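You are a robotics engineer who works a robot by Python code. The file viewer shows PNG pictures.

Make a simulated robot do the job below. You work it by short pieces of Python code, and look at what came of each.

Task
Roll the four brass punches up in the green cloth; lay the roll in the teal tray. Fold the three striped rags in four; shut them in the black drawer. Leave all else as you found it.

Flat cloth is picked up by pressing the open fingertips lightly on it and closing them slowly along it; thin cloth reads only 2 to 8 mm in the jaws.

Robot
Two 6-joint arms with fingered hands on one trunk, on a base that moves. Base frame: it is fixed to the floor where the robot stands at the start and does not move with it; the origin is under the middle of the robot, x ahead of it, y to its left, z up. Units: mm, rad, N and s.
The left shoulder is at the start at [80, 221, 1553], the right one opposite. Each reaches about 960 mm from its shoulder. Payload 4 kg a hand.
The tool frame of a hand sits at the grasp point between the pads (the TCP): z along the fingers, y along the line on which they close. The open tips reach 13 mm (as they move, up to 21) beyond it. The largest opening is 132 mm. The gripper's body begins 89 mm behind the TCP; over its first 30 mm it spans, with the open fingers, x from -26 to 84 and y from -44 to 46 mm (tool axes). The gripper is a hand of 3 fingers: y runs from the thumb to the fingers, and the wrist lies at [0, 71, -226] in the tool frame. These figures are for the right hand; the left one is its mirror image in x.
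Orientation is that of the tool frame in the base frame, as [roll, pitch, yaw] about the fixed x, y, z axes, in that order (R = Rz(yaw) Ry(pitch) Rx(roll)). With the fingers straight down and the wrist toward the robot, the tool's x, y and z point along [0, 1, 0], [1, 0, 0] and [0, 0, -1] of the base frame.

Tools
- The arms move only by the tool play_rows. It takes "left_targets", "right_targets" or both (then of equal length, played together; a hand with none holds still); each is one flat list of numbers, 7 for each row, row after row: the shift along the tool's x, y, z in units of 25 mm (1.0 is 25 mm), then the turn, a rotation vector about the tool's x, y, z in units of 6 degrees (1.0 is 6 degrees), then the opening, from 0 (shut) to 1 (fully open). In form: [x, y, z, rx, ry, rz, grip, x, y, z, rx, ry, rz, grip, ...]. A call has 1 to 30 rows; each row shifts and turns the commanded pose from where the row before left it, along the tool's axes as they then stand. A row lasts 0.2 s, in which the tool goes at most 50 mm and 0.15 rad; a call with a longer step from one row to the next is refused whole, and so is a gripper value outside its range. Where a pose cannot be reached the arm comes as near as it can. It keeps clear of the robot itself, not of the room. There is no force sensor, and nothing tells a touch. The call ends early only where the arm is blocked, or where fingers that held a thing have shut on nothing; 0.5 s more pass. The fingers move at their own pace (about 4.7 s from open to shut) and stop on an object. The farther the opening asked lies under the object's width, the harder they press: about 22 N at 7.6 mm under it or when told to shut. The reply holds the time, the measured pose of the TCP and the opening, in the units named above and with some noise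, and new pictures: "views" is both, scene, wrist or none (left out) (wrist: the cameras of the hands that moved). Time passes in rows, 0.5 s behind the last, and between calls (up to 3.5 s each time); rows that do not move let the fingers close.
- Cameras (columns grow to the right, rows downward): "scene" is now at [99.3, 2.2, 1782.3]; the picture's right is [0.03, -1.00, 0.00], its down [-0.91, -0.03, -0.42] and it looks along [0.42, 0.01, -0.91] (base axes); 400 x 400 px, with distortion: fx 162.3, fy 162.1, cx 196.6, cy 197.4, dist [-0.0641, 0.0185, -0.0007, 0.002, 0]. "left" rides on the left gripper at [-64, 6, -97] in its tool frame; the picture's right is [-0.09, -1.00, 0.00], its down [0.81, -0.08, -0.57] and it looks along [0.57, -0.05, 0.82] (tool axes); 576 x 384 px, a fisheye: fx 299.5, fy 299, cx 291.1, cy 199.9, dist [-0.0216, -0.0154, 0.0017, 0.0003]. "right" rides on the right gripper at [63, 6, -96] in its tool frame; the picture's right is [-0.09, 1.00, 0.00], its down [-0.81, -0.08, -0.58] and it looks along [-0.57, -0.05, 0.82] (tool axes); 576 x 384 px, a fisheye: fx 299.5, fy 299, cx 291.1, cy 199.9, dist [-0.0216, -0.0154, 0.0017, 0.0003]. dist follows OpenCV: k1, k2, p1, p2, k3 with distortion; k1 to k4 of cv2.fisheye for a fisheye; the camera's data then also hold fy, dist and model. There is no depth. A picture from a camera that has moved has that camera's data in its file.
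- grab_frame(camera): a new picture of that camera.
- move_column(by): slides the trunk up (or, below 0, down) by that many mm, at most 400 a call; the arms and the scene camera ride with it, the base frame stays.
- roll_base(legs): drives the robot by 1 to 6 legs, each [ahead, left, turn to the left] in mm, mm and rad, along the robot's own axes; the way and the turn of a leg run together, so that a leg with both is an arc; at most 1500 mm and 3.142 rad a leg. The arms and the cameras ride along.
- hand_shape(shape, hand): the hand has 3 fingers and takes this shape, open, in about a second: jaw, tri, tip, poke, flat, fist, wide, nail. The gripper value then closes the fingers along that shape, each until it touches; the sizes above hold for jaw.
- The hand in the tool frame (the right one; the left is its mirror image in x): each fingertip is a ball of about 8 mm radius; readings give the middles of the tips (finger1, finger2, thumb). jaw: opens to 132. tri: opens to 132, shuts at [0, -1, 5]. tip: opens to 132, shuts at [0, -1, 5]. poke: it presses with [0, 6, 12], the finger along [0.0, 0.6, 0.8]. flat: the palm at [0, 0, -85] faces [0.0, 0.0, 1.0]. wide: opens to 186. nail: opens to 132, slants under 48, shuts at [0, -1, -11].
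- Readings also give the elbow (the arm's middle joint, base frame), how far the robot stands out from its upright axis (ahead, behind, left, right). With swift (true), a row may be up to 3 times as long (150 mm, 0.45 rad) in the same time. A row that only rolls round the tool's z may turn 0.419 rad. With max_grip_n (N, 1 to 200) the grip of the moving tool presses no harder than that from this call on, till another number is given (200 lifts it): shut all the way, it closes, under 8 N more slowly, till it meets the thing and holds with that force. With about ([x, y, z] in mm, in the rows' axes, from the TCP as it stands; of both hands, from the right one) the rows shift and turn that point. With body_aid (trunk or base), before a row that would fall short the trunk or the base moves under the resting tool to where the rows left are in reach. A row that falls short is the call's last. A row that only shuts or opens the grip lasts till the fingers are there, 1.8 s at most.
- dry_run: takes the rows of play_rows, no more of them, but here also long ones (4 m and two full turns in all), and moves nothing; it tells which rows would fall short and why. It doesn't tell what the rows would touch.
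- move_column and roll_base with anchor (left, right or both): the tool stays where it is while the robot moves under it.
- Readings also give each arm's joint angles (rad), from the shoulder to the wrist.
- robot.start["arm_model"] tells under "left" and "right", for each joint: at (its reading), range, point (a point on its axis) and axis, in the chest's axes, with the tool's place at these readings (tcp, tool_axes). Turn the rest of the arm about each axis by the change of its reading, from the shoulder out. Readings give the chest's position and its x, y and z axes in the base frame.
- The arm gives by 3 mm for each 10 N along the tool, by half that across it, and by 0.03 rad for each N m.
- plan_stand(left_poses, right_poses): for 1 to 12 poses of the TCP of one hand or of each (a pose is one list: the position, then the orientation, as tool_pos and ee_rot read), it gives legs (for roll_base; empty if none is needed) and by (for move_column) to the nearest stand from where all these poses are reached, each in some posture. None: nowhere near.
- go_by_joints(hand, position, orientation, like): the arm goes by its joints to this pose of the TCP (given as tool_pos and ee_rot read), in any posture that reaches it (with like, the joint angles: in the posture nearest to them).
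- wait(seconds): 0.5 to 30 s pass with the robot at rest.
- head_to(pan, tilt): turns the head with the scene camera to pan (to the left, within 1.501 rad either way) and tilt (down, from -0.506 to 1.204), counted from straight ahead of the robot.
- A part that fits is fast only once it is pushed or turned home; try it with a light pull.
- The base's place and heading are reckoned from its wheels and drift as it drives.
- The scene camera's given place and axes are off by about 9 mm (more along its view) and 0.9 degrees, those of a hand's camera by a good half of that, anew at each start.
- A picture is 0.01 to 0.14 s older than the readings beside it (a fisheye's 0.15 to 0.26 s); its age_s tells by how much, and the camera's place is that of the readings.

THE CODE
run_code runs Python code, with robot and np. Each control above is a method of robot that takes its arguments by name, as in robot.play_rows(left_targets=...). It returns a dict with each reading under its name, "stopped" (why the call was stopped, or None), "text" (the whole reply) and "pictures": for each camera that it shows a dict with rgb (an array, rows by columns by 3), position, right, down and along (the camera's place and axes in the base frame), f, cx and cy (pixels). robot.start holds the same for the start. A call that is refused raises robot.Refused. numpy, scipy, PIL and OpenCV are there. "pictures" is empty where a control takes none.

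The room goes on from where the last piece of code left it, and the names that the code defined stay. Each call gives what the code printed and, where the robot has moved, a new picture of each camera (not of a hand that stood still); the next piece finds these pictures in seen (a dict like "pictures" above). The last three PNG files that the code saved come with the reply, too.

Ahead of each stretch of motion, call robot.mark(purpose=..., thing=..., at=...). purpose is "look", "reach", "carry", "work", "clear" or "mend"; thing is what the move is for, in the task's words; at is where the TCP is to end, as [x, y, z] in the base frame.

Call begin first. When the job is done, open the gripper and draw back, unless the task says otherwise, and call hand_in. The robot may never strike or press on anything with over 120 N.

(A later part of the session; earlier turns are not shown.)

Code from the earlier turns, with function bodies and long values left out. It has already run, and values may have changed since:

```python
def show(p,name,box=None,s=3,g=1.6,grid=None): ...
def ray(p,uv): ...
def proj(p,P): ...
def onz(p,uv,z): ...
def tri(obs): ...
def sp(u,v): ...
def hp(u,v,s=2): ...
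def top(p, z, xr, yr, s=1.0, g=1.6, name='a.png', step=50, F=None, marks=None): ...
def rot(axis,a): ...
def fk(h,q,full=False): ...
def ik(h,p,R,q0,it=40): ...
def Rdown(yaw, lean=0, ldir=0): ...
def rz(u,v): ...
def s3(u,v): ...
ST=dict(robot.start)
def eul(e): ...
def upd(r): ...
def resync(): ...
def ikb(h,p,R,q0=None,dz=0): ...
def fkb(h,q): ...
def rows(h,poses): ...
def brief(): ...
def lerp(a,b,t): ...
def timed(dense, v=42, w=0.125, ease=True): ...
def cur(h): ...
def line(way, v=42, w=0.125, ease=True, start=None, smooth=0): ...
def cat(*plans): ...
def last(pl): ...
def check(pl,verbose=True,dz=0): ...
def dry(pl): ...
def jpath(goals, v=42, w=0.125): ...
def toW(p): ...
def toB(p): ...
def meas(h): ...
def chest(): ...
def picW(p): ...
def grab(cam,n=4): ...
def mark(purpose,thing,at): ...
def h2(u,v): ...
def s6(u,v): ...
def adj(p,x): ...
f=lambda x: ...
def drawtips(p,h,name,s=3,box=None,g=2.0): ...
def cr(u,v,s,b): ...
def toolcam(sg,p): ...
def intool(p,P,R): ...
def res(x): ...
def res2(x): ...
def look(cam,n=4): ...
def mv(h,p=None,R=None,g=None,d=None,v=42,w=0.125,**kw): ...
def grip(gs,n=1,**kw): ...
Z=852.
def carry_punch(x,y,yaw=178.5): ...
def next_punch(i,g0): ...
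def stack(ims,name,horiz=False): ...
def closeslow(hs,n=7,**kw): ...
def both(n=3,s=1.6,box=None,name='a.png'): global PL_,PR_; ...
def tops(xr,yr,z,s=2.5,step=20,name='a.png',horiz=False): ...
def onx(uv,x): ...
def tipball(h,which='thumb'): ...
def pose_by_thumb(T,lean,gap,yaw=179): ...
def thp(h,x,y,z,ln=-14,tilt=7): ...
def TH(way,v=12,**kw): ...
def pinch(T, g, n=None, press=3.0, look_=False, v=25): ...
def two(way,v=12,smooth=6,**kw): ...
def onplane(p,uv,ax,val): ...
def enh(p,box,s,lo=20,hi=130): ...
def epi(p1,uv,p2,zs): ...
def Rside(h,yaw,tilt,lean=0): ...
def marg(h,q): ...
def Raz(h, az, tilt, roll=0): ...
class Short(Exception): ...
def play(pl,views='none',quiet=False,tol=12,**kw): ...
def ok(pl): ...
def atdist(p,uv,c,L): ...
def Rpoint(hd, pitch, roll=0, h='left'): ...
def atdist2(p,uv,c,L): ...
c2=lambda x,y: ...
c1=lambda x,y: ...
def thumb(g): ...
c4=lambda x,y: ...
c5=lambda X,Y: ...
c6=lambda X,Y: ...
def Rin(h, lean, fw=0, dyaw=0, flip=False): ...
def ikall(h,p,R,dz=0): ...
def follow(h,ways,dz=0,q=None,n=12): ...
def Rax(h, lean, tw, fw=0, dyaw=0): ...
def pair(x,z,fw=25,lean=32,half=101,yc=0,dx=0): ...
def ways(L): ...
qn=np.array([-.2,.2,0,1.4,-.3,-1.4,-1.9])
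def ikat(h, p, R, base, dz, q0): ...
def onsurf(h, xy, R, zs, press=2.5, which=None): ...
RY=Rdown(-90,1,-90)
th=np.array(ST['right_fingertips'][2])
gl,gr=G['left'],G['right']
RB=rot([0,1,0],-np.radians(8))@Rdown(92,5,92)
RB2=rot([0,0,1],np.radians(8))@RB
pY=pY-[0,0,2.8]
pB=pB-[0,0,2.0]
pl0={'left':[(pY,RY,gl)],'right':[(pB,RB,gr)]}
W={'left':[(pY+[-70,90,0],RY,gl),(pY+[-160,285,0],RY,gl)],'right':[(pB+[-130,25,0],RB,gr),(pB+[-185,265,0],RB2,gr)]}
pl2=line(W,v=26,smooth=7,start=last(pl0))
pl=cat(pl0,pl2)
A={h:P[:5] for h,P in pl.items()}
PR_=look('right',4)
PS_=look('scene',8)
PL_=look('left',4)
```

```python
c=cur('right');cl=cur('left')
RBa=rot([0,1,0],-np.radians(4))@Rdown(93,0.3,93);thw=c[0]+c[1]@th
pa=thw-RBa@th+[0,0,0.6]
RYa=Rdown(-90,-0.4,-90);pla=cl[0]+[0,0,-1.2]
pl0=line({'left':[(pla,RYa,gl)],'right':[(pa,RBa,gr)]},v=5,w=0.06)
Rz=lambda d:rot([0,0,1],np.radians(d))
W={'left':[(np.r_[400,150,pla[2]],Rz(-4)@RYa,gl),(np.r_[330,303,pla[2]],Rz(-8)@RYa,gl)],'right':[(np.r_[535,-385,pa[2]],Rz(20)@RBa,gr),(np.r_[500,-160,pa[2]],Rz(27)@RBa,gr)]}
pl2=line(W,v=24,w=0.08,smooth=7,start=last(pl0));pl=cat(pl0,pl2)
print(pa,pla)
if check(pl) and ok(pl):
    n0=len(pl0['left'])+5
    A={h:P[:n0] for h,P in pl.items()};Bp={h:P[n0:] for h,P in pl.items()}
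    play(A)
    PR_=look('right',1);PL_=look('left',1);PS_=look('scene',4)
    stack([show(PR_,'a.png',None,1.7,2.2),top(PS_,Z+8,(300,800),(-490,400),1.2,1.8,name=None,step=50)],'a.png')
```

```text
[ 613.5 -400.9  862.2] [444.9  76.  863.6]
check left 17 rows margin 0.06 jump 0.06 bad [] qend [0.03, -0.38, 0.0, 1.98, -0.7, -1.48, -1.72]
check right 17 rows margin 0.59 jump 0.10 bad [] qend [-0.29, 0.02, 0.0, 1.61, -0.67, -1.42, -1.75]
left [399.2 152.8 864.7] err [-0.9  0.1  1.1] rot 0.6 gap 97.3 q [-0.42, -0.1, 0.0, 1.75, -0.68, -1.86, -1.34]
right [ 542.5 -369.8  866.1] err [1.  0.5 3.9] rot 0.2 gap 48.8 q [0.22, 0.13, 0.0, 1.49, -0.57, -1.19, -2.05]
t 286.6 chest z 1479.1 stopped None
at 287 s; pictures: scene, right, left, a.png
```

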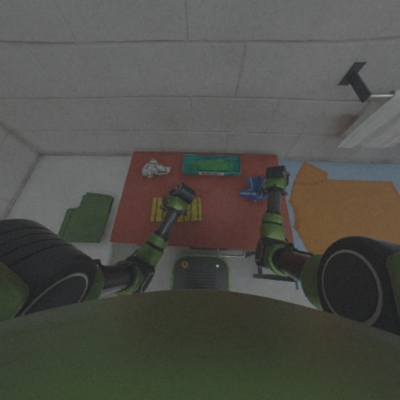

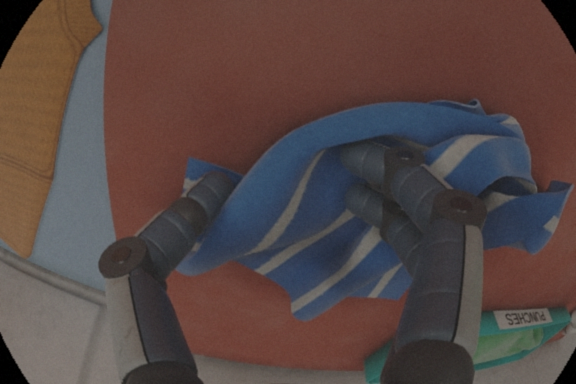

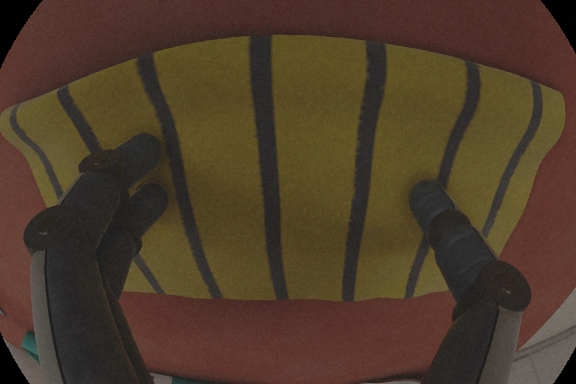

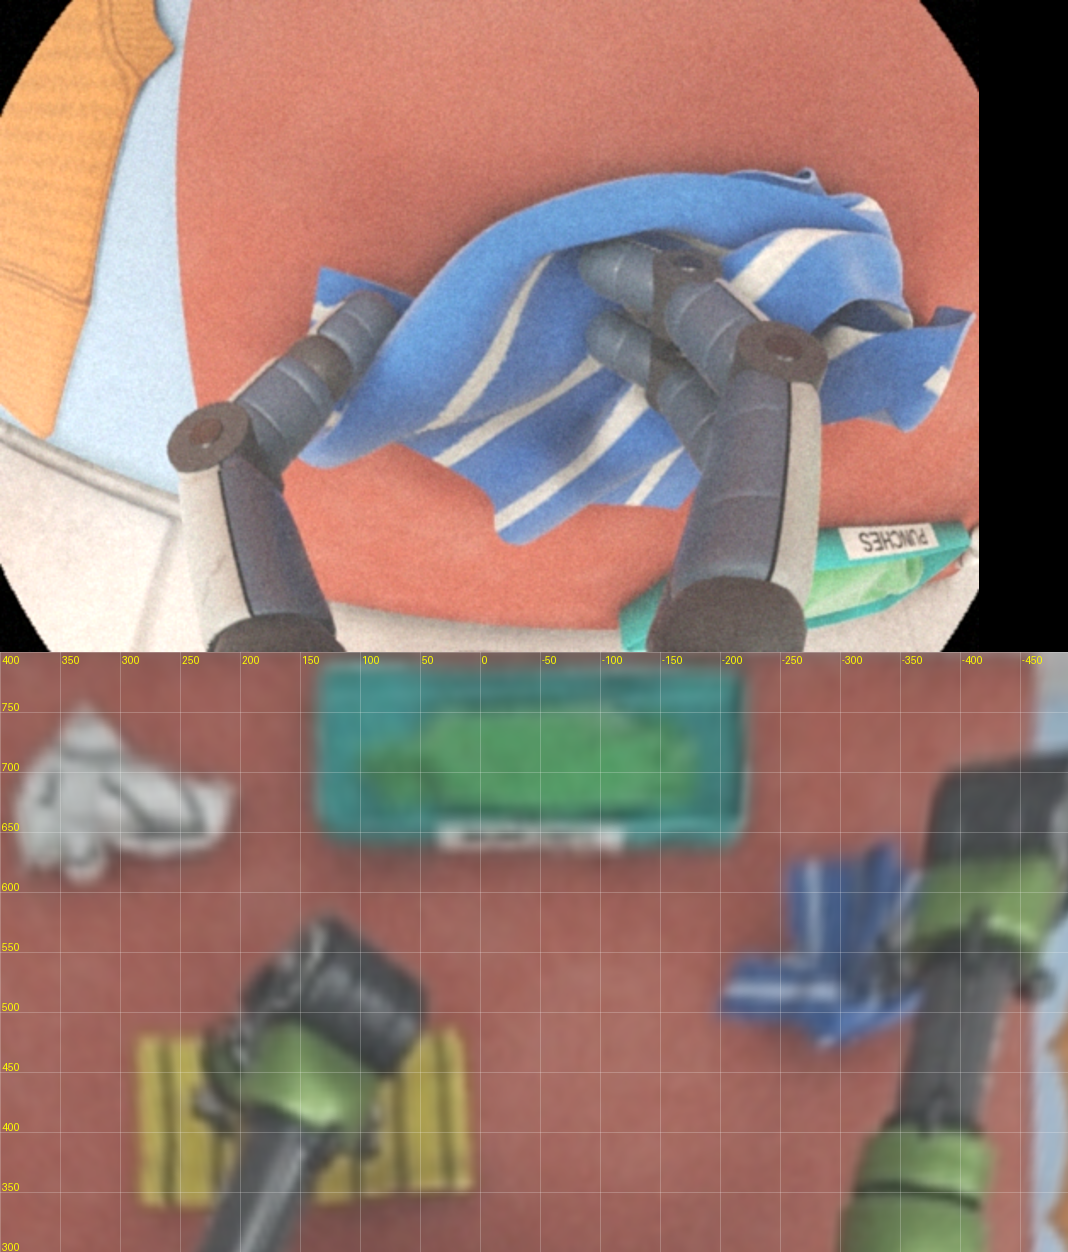

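```python
play(Bp)
PR_=look('right',3);PL_=look('left',2);PS_=look('scene',8)
stack([show(PR_,'a.png',None,1.7,2.2),top(PS_,Z+8,(220,700),(-300,480),1.4,1.8,name=None,step=50)],'a.png')
top(PR_,Z+3,(400,640),(-260,80),3.4,2.2,name='b.png',step=20)
```

```text
left [328.7 303.4 865.2] err [-1.3  0.4  1.6] rot 0.5 gap 90.3 q [0.04, -0.38, 0.0, 1.99, -0.69, -1.48, -1.73]
right [ 501.  -158.8  866. ] err [1.  1.2 3.8] rot 0.3 gap 50.2 q [-0.29, 0.02, 0.0, 1.63, -0.66, -1.43, -1.75]
t 289.3 chest z 1479.0 stopped None
at 289 s; pictures: scene, right, left, a.png, b.png
```

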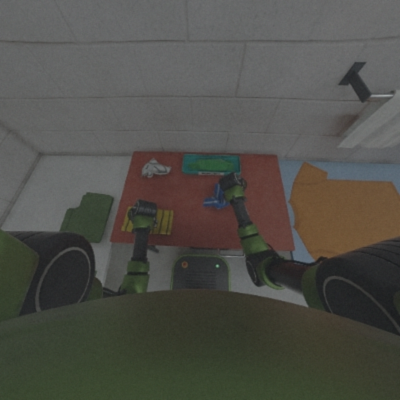

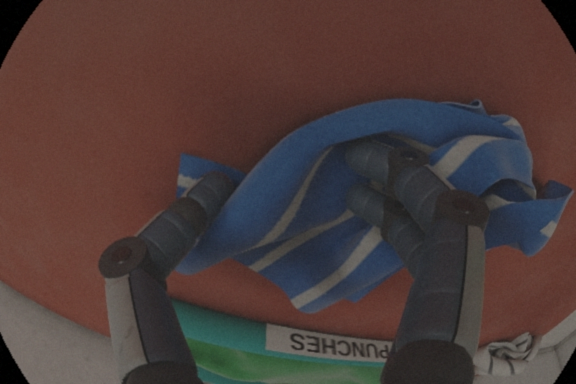

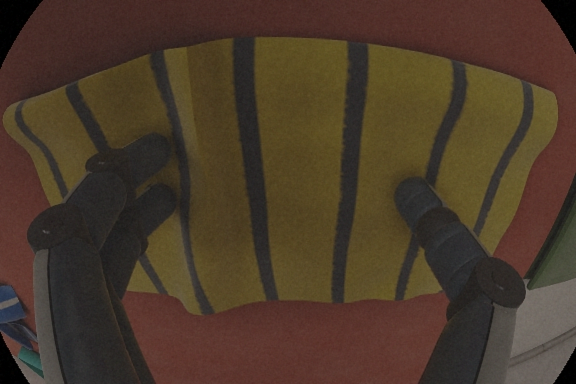

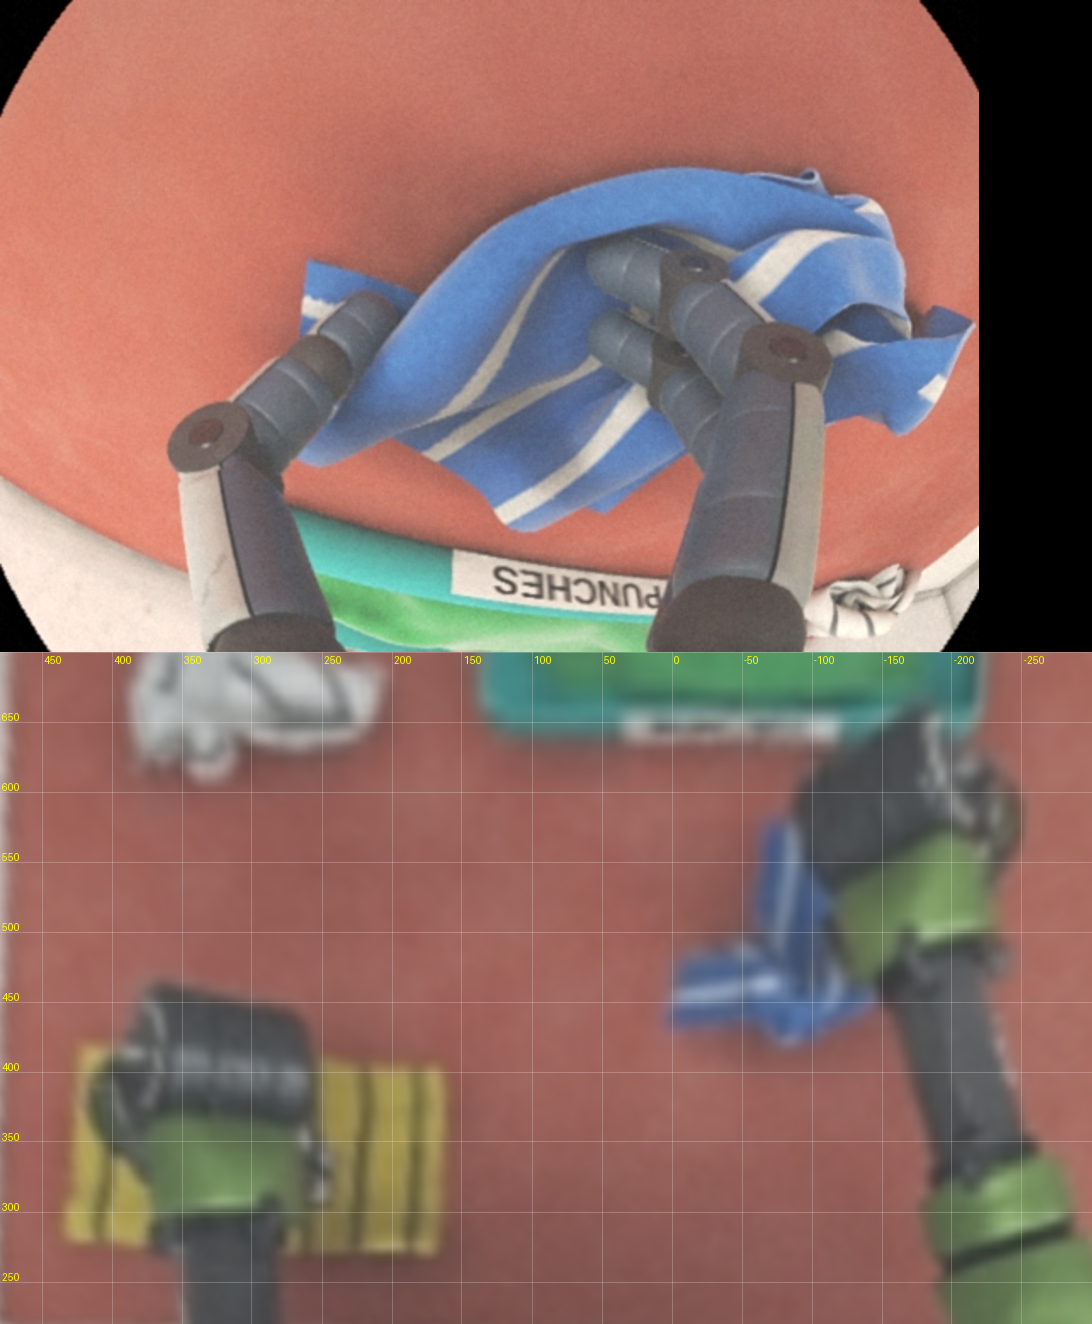

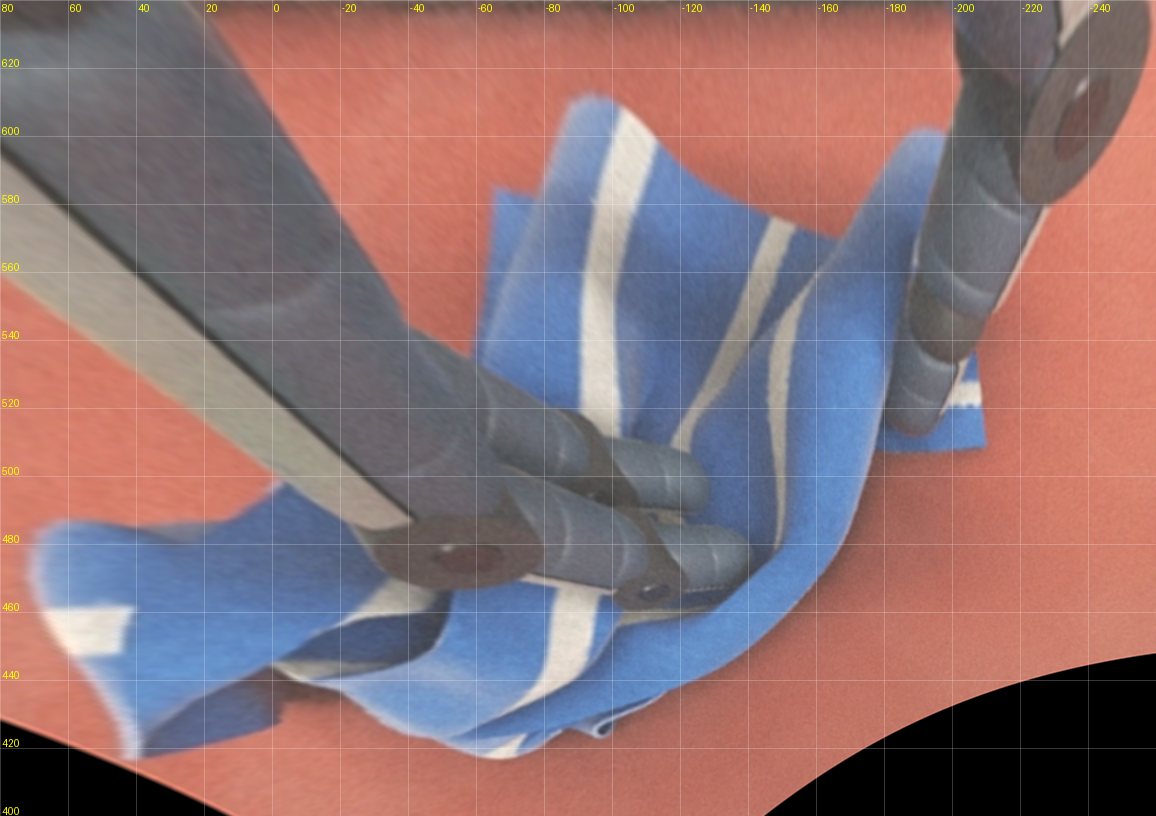

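```python
c=cur('right');cl=cur('left');m=meas('right')
thw=c[0]+c[1]@th;zt=(m[0]+m[1]@th)[2]-2.8;print(thw,zt)
def Rth(yaw,lean): return Rdown(yaw,lean,yaw)
def onthumb(x,y,R,g=gr,z=None): return (np.array([x,y,zt if z is None else z])-R@th,R,g)
Wr=[onthumb(thw[0]+1,thw[1]-6,Rth(118,14)),onthumb(thw[0]+6,thw[1]-22,Rth(116,28)),onthumb(540,-248,Rth(114,30)),onthumb(572,-280,Rth(112,30)),onthumb(580,-310,Rth(110,30))]
Rp=Rside('left',-115,12,12)
Wl=[(cl[0]+[0,0,8],cl[1],gl),(cl[0]+[15,-15,45],Rside('left',-100,3,8),.7),([430,200,935],Rside('left',-105,6,10),.6),([510,80,945],Rside('left',-110,10,12),.45),([555,-20,945],Rp,.36)]
dense={}
pl=line({'right':Wr,'left':Wl},v=36,w=0.1,smooth=6)
if check(pl) and ok(pl):
    mark('work','blue striped rag: draw the corner out',Wr[-1][0])
    play(pl)
    PR_=look('right',3);PL_=look('left',3)
    stack([show(PR_,'a.png',None,1.7,2.2),show(PL_,'a.png',None,1.7,2.2)],'a.png')
    stack([top(PR_,Z+3,(400,640),(-350,30),2.8,2.2,name=None,step=20),top(PL_,Z+3,(400,640),(-350,30),2.8,2.2,name=None,step=20)],'b.png')
```

```text
[ 516.6 -188.6  858.3] 859.1778902662221
check right 17 rows margin 0.45 jump 0.09 bad [] qend [0.22, 0.4, 0.0, 1.17, -0.15, -1.47, -2.13]
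check left 17 rows margin 0.34 jump 0.09 bad [] qend [-0.58, 0.27, 0.0, 1.53, -0.63, -1.63, -1.4]
left [553.9 -19.1 945.1] err [-1.1  0.9  0.1] rot 0.3 gap 48.6 q [-0.58, 0.26, 0.0, 1.55, -0.63, -1.64, -1.4]
right [ 571.7 -283.9  881.2] err [0.6 0.8 2.2] rot 0.3 gap 49.9 q [0.22, 0.39, 0.0, 1.2, -0.14, -1.49, -2.14]
t 293.3 chest z 1479.0 stopped None
at 293 s; pictures: scene, right, left, a.png, b.png
```

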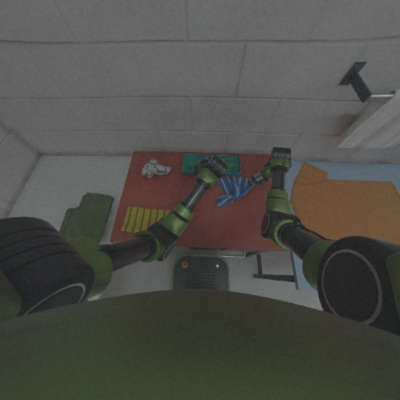

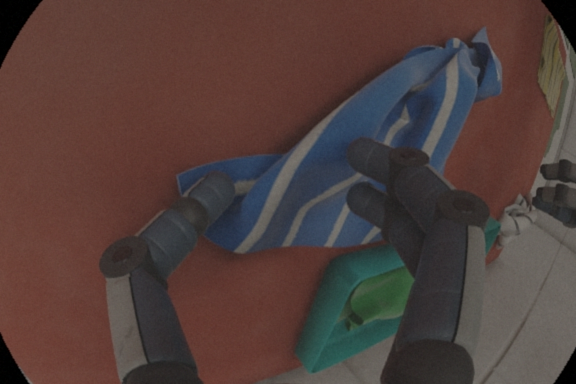

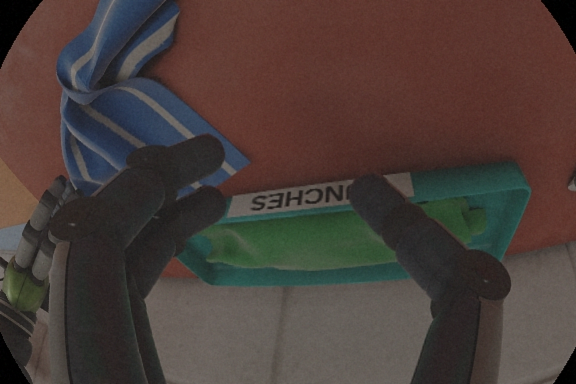

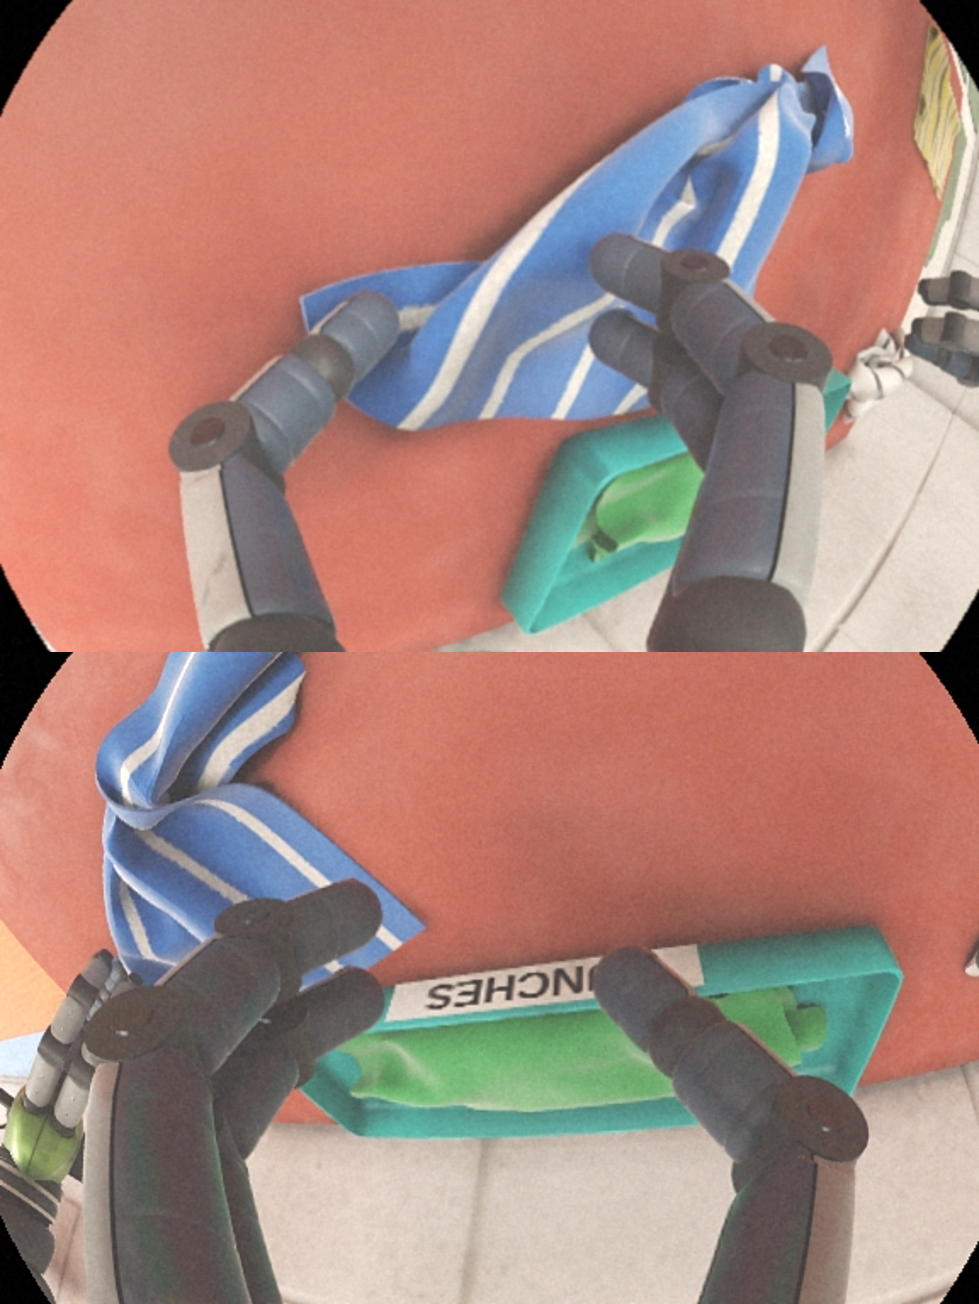

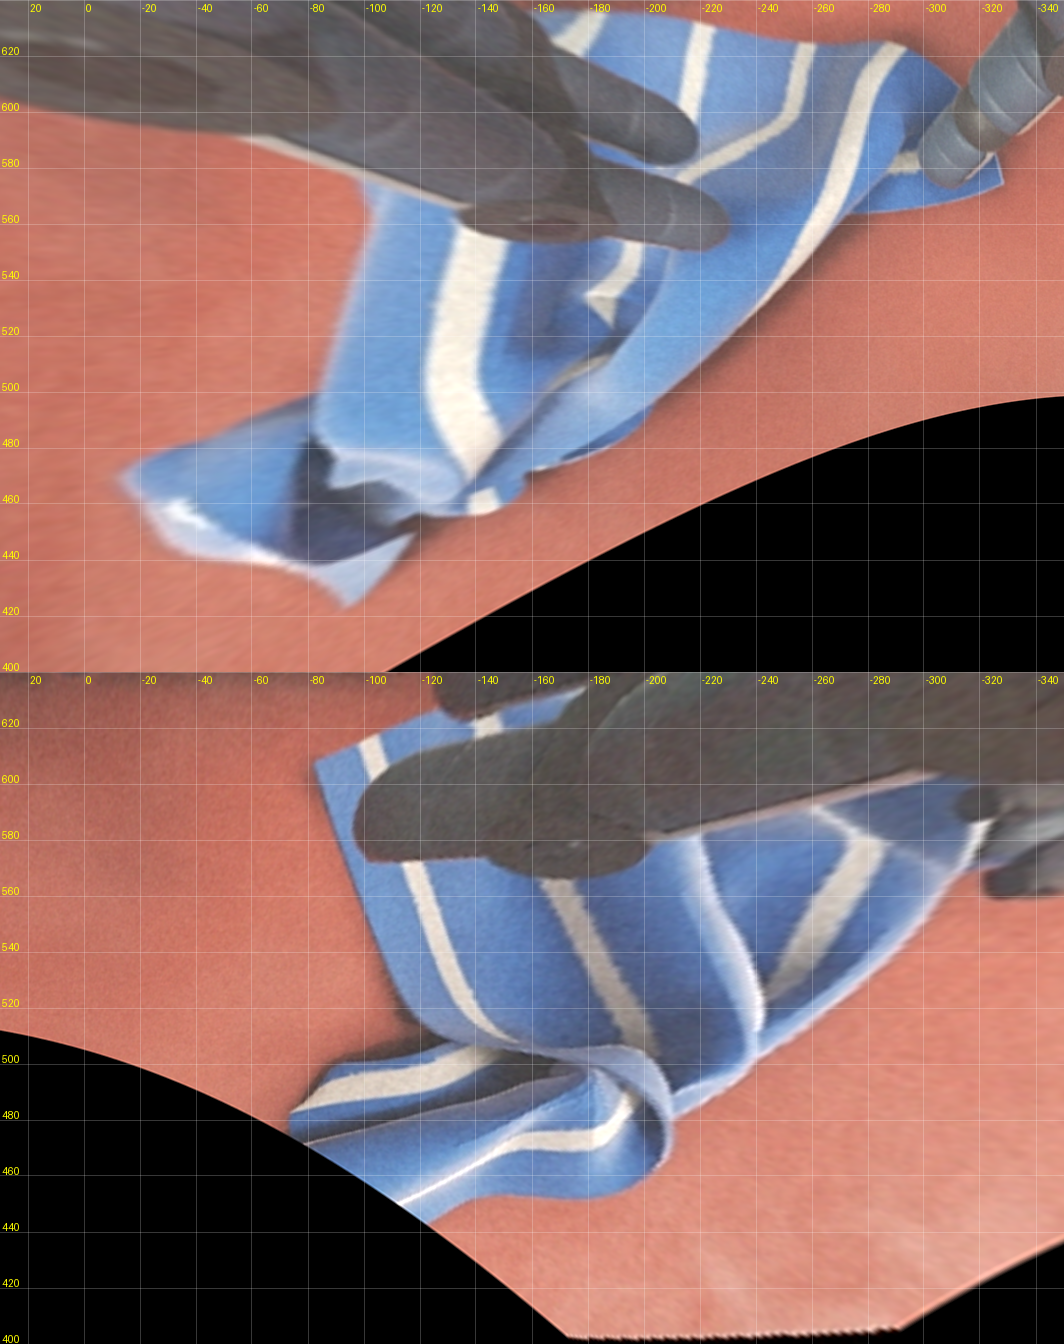

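```python
Pc=np.array([608,-83.]);u=np.array([np.cos(np.radians(-117)),np.sin(np.radians(-117))])
thL=Pc+18*u;yw=-127;dy=np.array([np.cos(np.radians(yw)),np.sin(np.radians(yw))]);tc=thL+32*dy
Rl=Rdown(yw,0.3,yw);print(tc,ST['left_fingertips'])
pl=line({'left':[([tc[0]-4,tc[1]+12,900],Rside('left',yw,3,3),.36),([tc[0],tc[1],878],Rl,.36)]},v=30,smooth=6)
pl=cat(pl,line({'left':[([tc[0],tc[1],861.3],Rl,.36)]},v=8,start=last(pl)))
if check(pl) and ok(pl):
    mark('reach','blue striped rag, left corner',[tc[0],tc[1],862])
    play(pl)
    PL_=look('left',2);P_a=PL_
    closeslow(['left'],10)
    PL_=look('left',2);PR_=look('right',2)
    stack([enh(P_a,(100,0,480,300),2.4,10,130),enh(PL_,(100,0,480,300),2.4,10,130)],'a.png',True)
```

```text
[ 580.6 -124.6] [[-12.2, 32.1, 5.2], [13.1, 32.3, 5.3], [0.6, -32.8, 3.7]]
check left 10 rows margin 0.17 jump 0.29 bad [(8, 6), (9, 24)] qend [-0.72, 0.88, 0.0, 0.25, -0.72, -1.28, -1.23]
at 293 s; pictures: none, as the robot has not moved
```

```python
yw=-136;dy=np.array([np.cos(np.radians(yw)),np.sin(np.radians(yw))]);thL=Pc+19*np.array([np.cos(np.radians(-112)),np.sin(np.radians(-112))]);tc=thL+32*dy
Rl=Rdown(yw,5.5,yw+90);print(tc,np.round(Rl[:,2],2),ikat('left',[tc[0],tc[1],861],Rl,(0,0,0),0,qn))
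tc=tc-(Rl@[0,0,4.5])[:2]
pl=line({'left':[([tc[0]-4,tc[1]+12,900],Rdown(yw+4,8,yw+90),.36),([tc[0],tc[1],878],Rl,.36)]},v=30,smooth=6)
pl=cat(pl,line({'left':[([tc[0],tc[1],861.0],Rl,.36)]},v=8,start=last(pl)))
if check(pl) and ok(pl):
    mark('reach','blue striped rag, left corner',[tc[0],tc[1],862])
    play(pl)
    PL_=look('left',2);P_a=PL_
    enh(P_a,(100,0,480,300),3,10,130).save('a.png')
```

```text
[ 577.9 -122.8] [ 0.1 -0.1 -1. ] (0, 0.7)
check left 10 rows margin 0.39 jump 0.17 bad [] qend [-0.72, 0.62, 0.0, 0.73, -0.72, -1.28, -1.43]
left [ 577.  -123.3  865. ] err [-0.6 -0.8  4. ] rot 0.3 gap 48.9 q [-0.72, 0.61, 0.0, 0.77, -0.71, -1.3, -1.44]
right [ 571.4 -284.8  881.7] err [ 0.4 -0.   2.7] rot 0.4 gap 50.4 q [0.22, 0.39, 0.0, 1.2, -0.14, -1.49, -2.14]
t 295.9 chest z 1479.2 stopped None
at 296 s; pictures: scene, left, a.png
```

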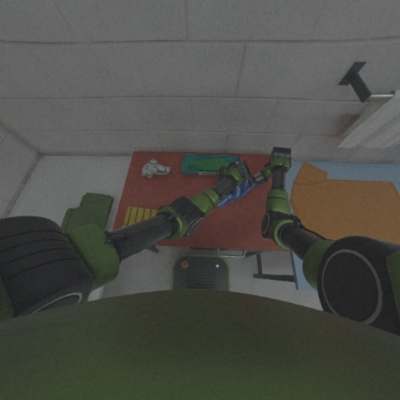

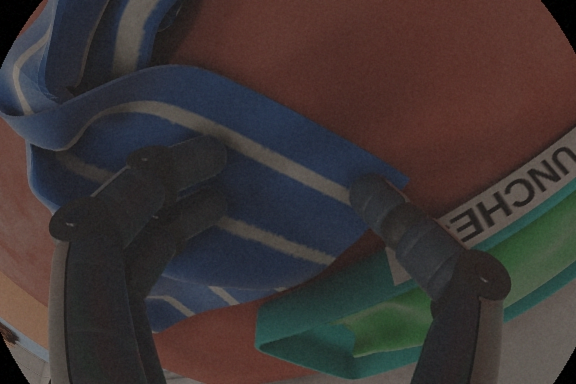

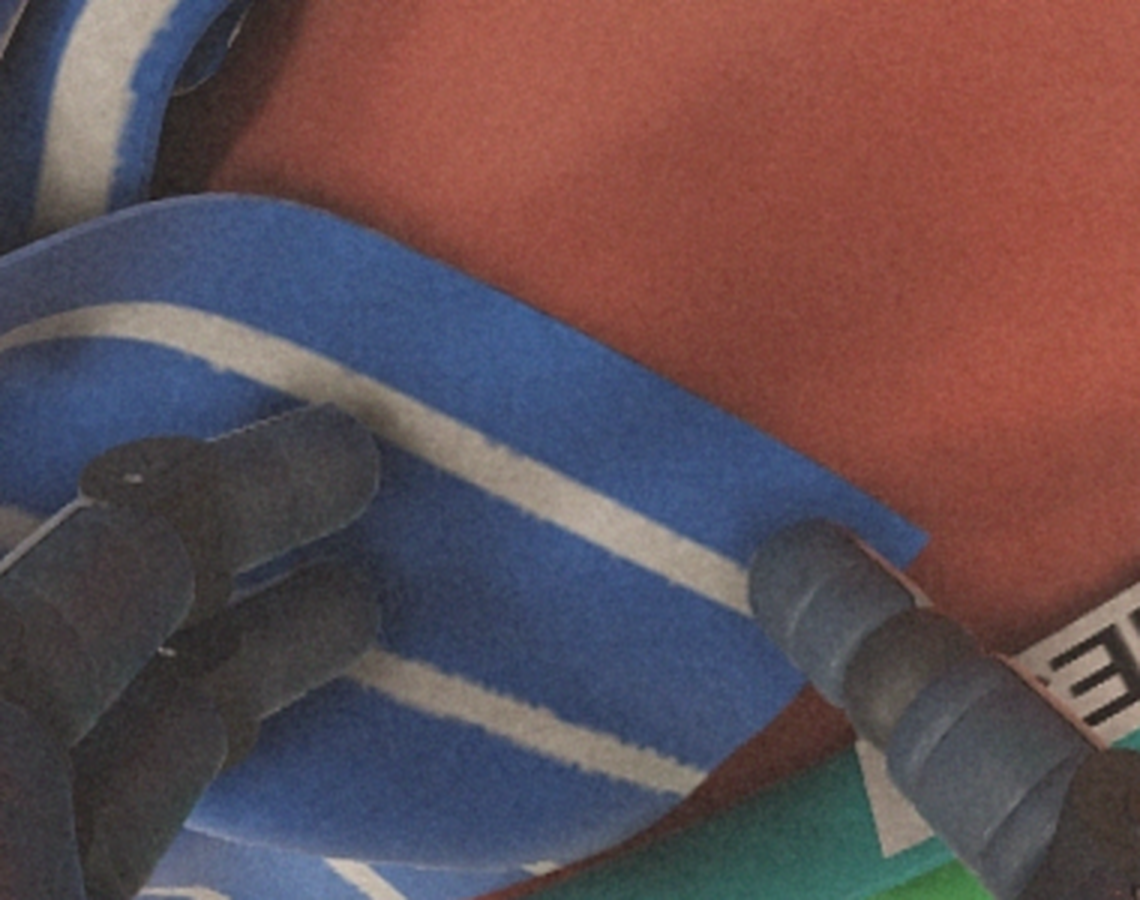

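```python
c=cur('left');Rl2=rot(np.array([np.sin(np.radians(yw)),-np.cos(np.radians(yw)),0]),np.radians(1.6))@Rl
print((np.array(ST['left_fingertips'])@Rl2.T)[:,2])
n=10
pl={'left':[(c[0],Rl2,.36)]+[(c[0]+[0,0,1.0*(i+1)/n],Rl2,.36*(1-(i+1)/n)) for i in range(n)]};pl['left'].append(pl['left'][-1])
play(pl)
PL_=look('left',2);PR_=look('right',2)
stack([enh(PL_,(60,0,480,320),2.4,10,130),enh(PR_,(130,0,550,320),2.4,10,130)],'a.png');print(ST['left_fingertips'])
```

```text
[-4.6 -3.1 -4.5]
left [ 576.8 -123.1  863.1] err [-0.8 -0.6  1.1] rot 0.2 gap 10.5 q [-0.71, 0.61, 0.0, 0.78, -0.69, -1.3, -1.46]
right [ 571.6 -285.   881.2] err [ 0.5 -0.2  2.2] rot 0.3 gap 50.7 q [0.22, 0.38, 0.0, 1.2, -0.14, -1.49, -2.14]
t 300.8 chest z 1479.0 stopped None
[[-12.6, 6.4, 1.8], [11.8, 8.4, 3.3], [-0.6, -5.9, -0.6]]
at 301 s; pictures: scene, left, a.png
```

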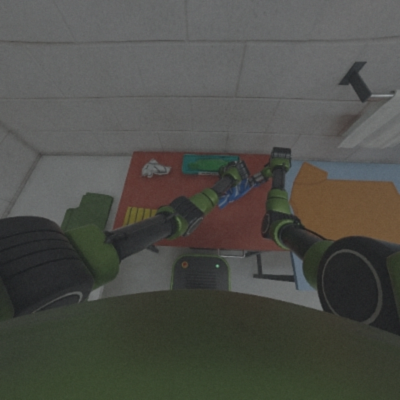

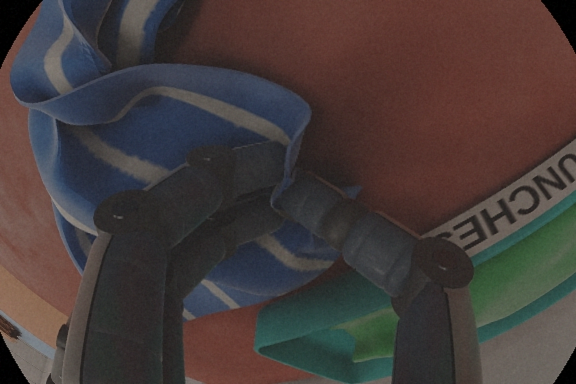

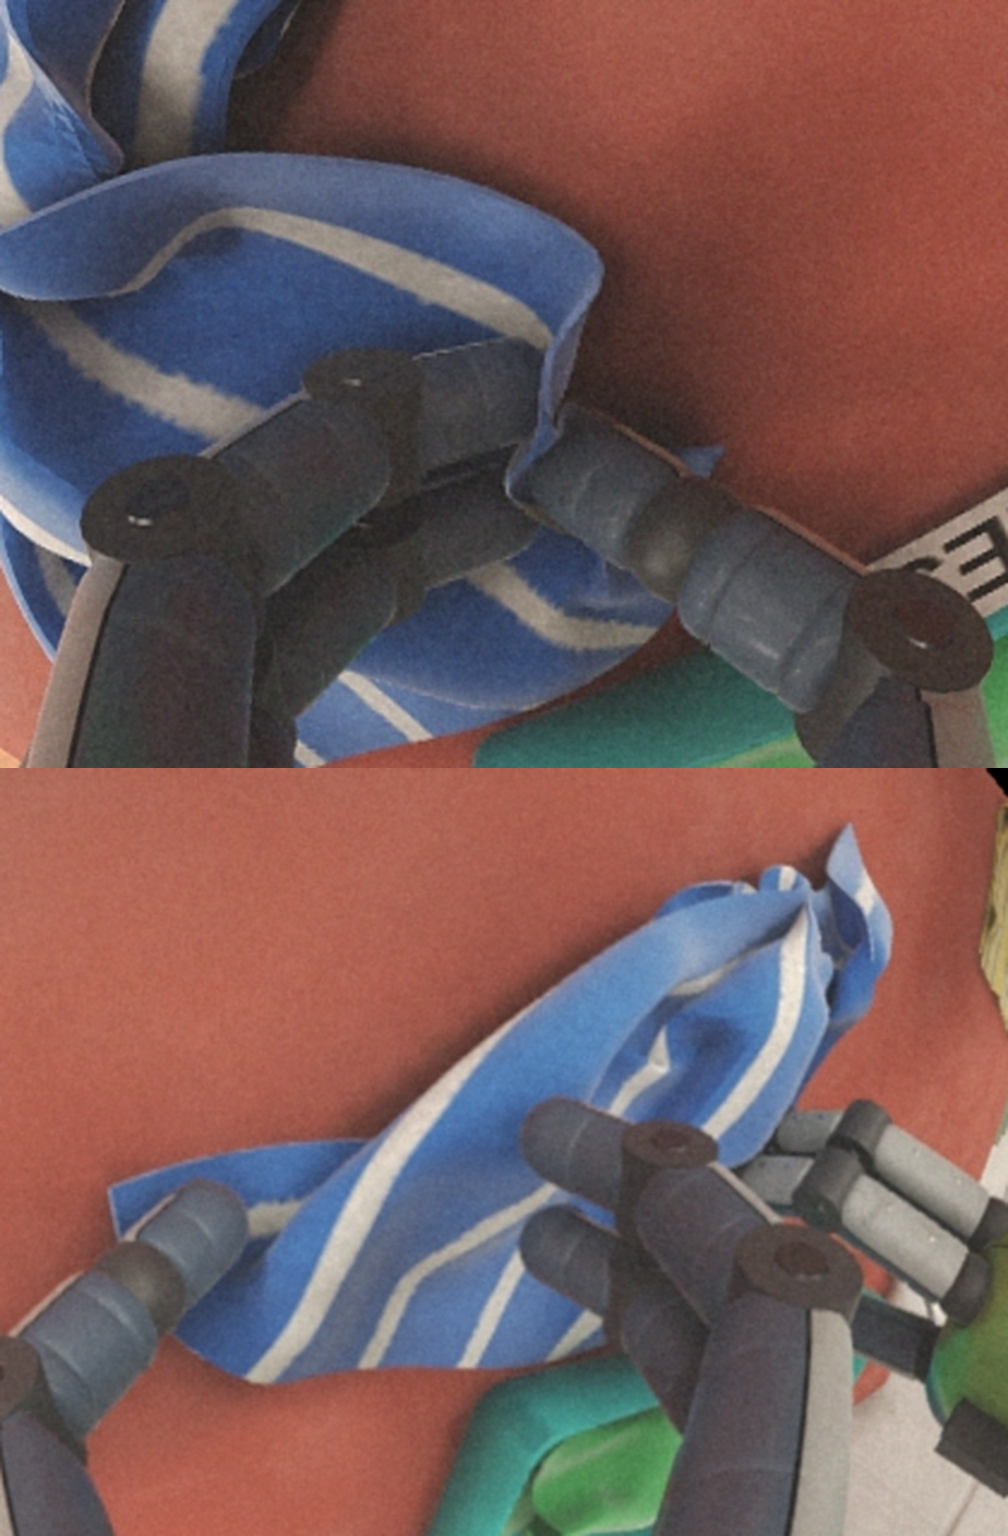

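```python
Wl=[([572,-112,880],Rside('left',-141,5,5),0),([560,-92,895],Rside('left',-150,8,5),0)]
Wr=[onthumb(581,-310,Rth(122,30)),onthumb(585,-311,Rth(135,30))]
pl=line({'right':Wr,'left':Wl},v=12,w=0.09,smooth=6)
if check(pl) and ok(pl):
    mark('work','blue striped rag: straighten the edge',Wl[-1][0])
    play(pl)
    PR_=look('right',3);PL_=look('left',3)
    stack([show(PR_,'a.png',None,1.7,2.2),show(PL_,'a.png',None,1.7,2.2)],'a.png')
    stack([top(PR_,Z+3,(400,660),(-370,-30),3,2.2,name=None,step=20)],'b.png')
```

```text
check right 6 rows margin 0.45 jump 0.08 bad [] qend [0.21, 0.43, 0.0, 1.12, -0.1, -1.4, -2.55]
check left 6 rows margin 0.71 jump 0.11 bad [] qend [-0.68, 0.36, 0.0, 1.25, -0.63, -1.25, -1.78]
left [559.2 -91.6 895.8] err [-0.8  0.4  0.8] rot 0.2 gap 9.0 q [-0.68, 0.35, 0.0, 1.26, -0.63, -1.25, -1.78]
right [ 566.4 -292.3  880.9] err [ 0.2 -0.4  1.9] rot 0.5 gap 49.5 q [0.21, 0.42, 0.0, 1.14, -0.1, -1.41, -2.55]
t 302.6 chest z 1479.0 stopped None
at 303 s; pictures: scene, right, left, a.png, b.png
```

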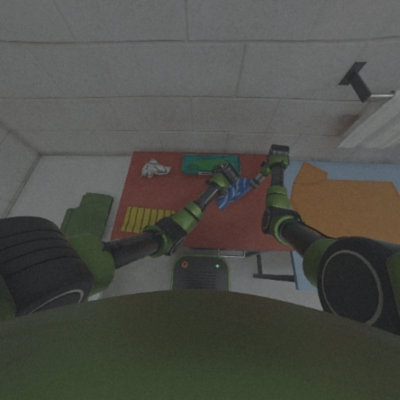

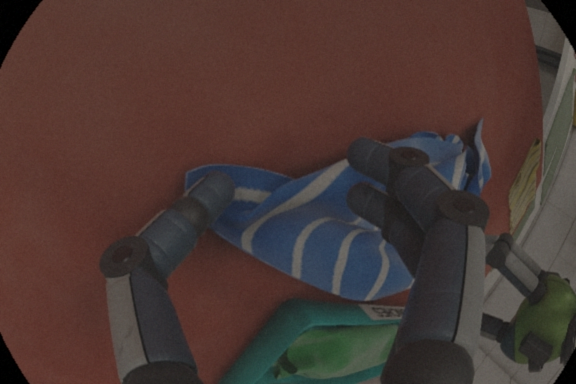

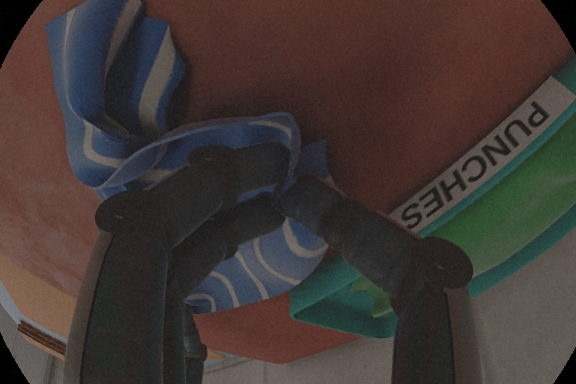

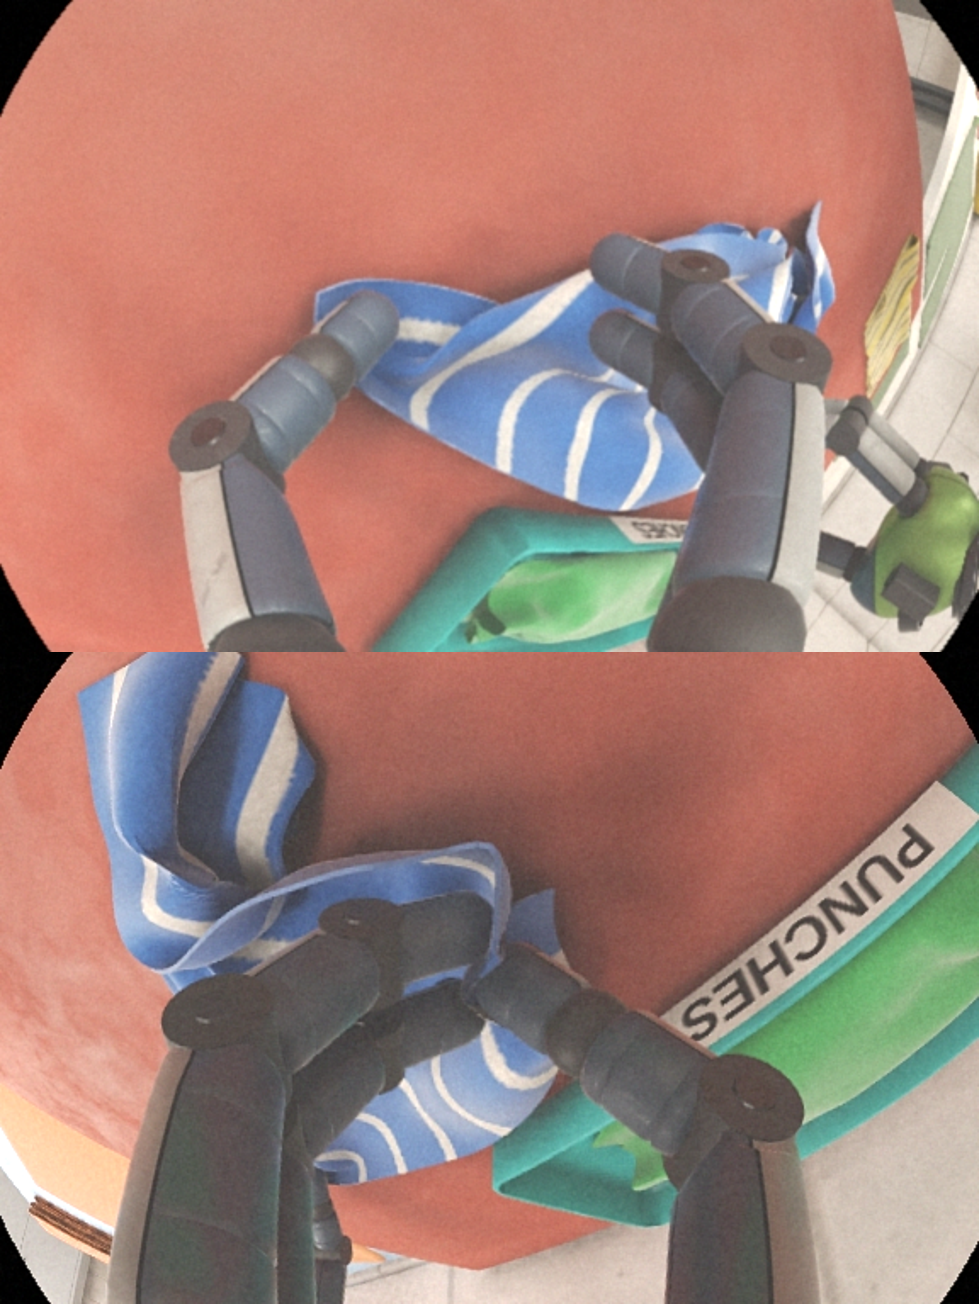

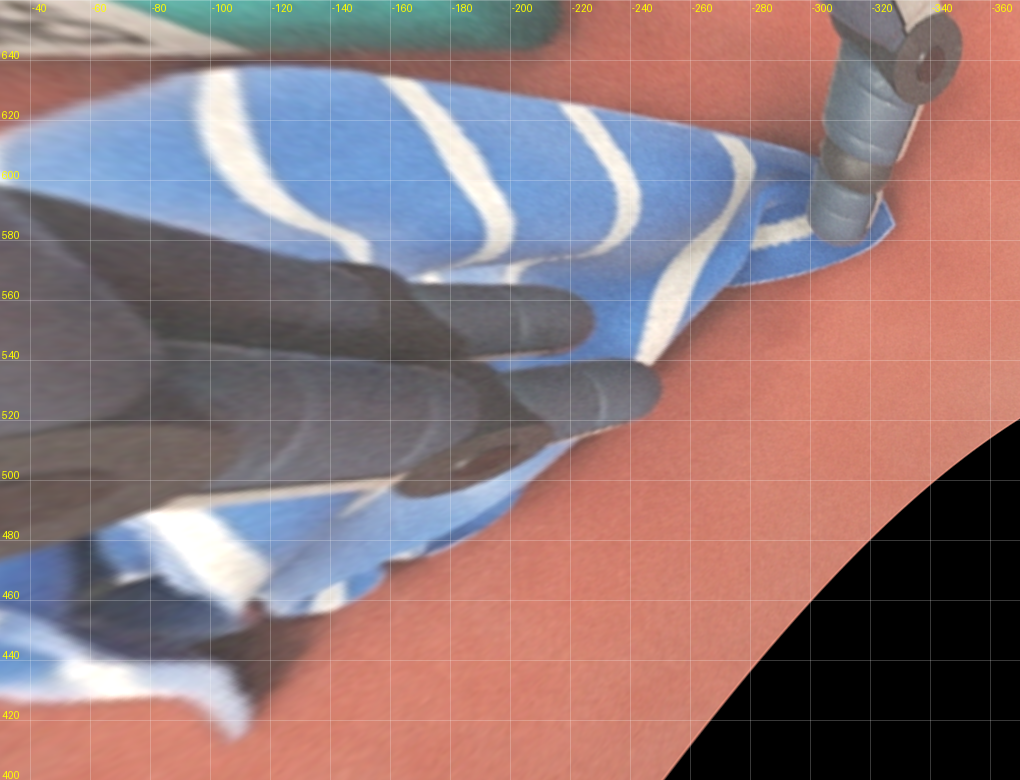

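```python
Rq=Rdown(84,1.0,84)
Wl=[([562,-96,884],Rside('left',-150,15,5),0),([565,-102,876],Rside('left',-150,22,5),0)]
Wr=[onthumb(586,-311,Rth(100,22),.37),onthumb(587,-311,Rq,.36,zt-0.3)]
pl=line({'right':Wr,'left':Wl},v=12,w=0.13,smooth=6)
if check(pl) and ok(pl):
    mark('reach','blue striped rag, right corner',Wr[-1][0])
    play(pl)
    PR_=look('right',3);PL_=look('left',3)
    stack([enh(PR_,(130,40,550,320),2.6,10,130),top(PR_,Z+3,(480,660),(-370,-30),3.2,2.2,name=None,step=20)],'a.png');print(ST['right_fingertips'])
```

```text
check right 10 rows margin 0.41 jump 0.13 bad [] qend [-0.01, 0.39, 0.0, 1.12, -0.68, -1.6, -1.44]
check left 10 rows margin 0.77 jump 0.03 bad [] qend [-0.6, 0.3, 0.0, 1.26, -0.45, -1.05, -1.75]
left [ 564.3 -101.6  876.5] err [-0.7  0.4  0.5] rot 0.1 gap 8.8 q [-0.6, 0.29, 0.0, 1.28, -0.45, -1.05, -1.74]
right [ 590.8 -277.5  865.6] err [0.2 0.7 2.3] rot 0.4 gap 48.8 q [-0.01, 0.38, 0.0, 1.15, -0.67, -1.61, -1.45]
t 305.1 chest z 1479.0 stopped None
[[12.0, 32.3, 5.2], [-12.1, 32.2, 4.7], [-0.3, -33.5, 3.8]]
at 305 s; pictures: scene, right, left, a.png
```

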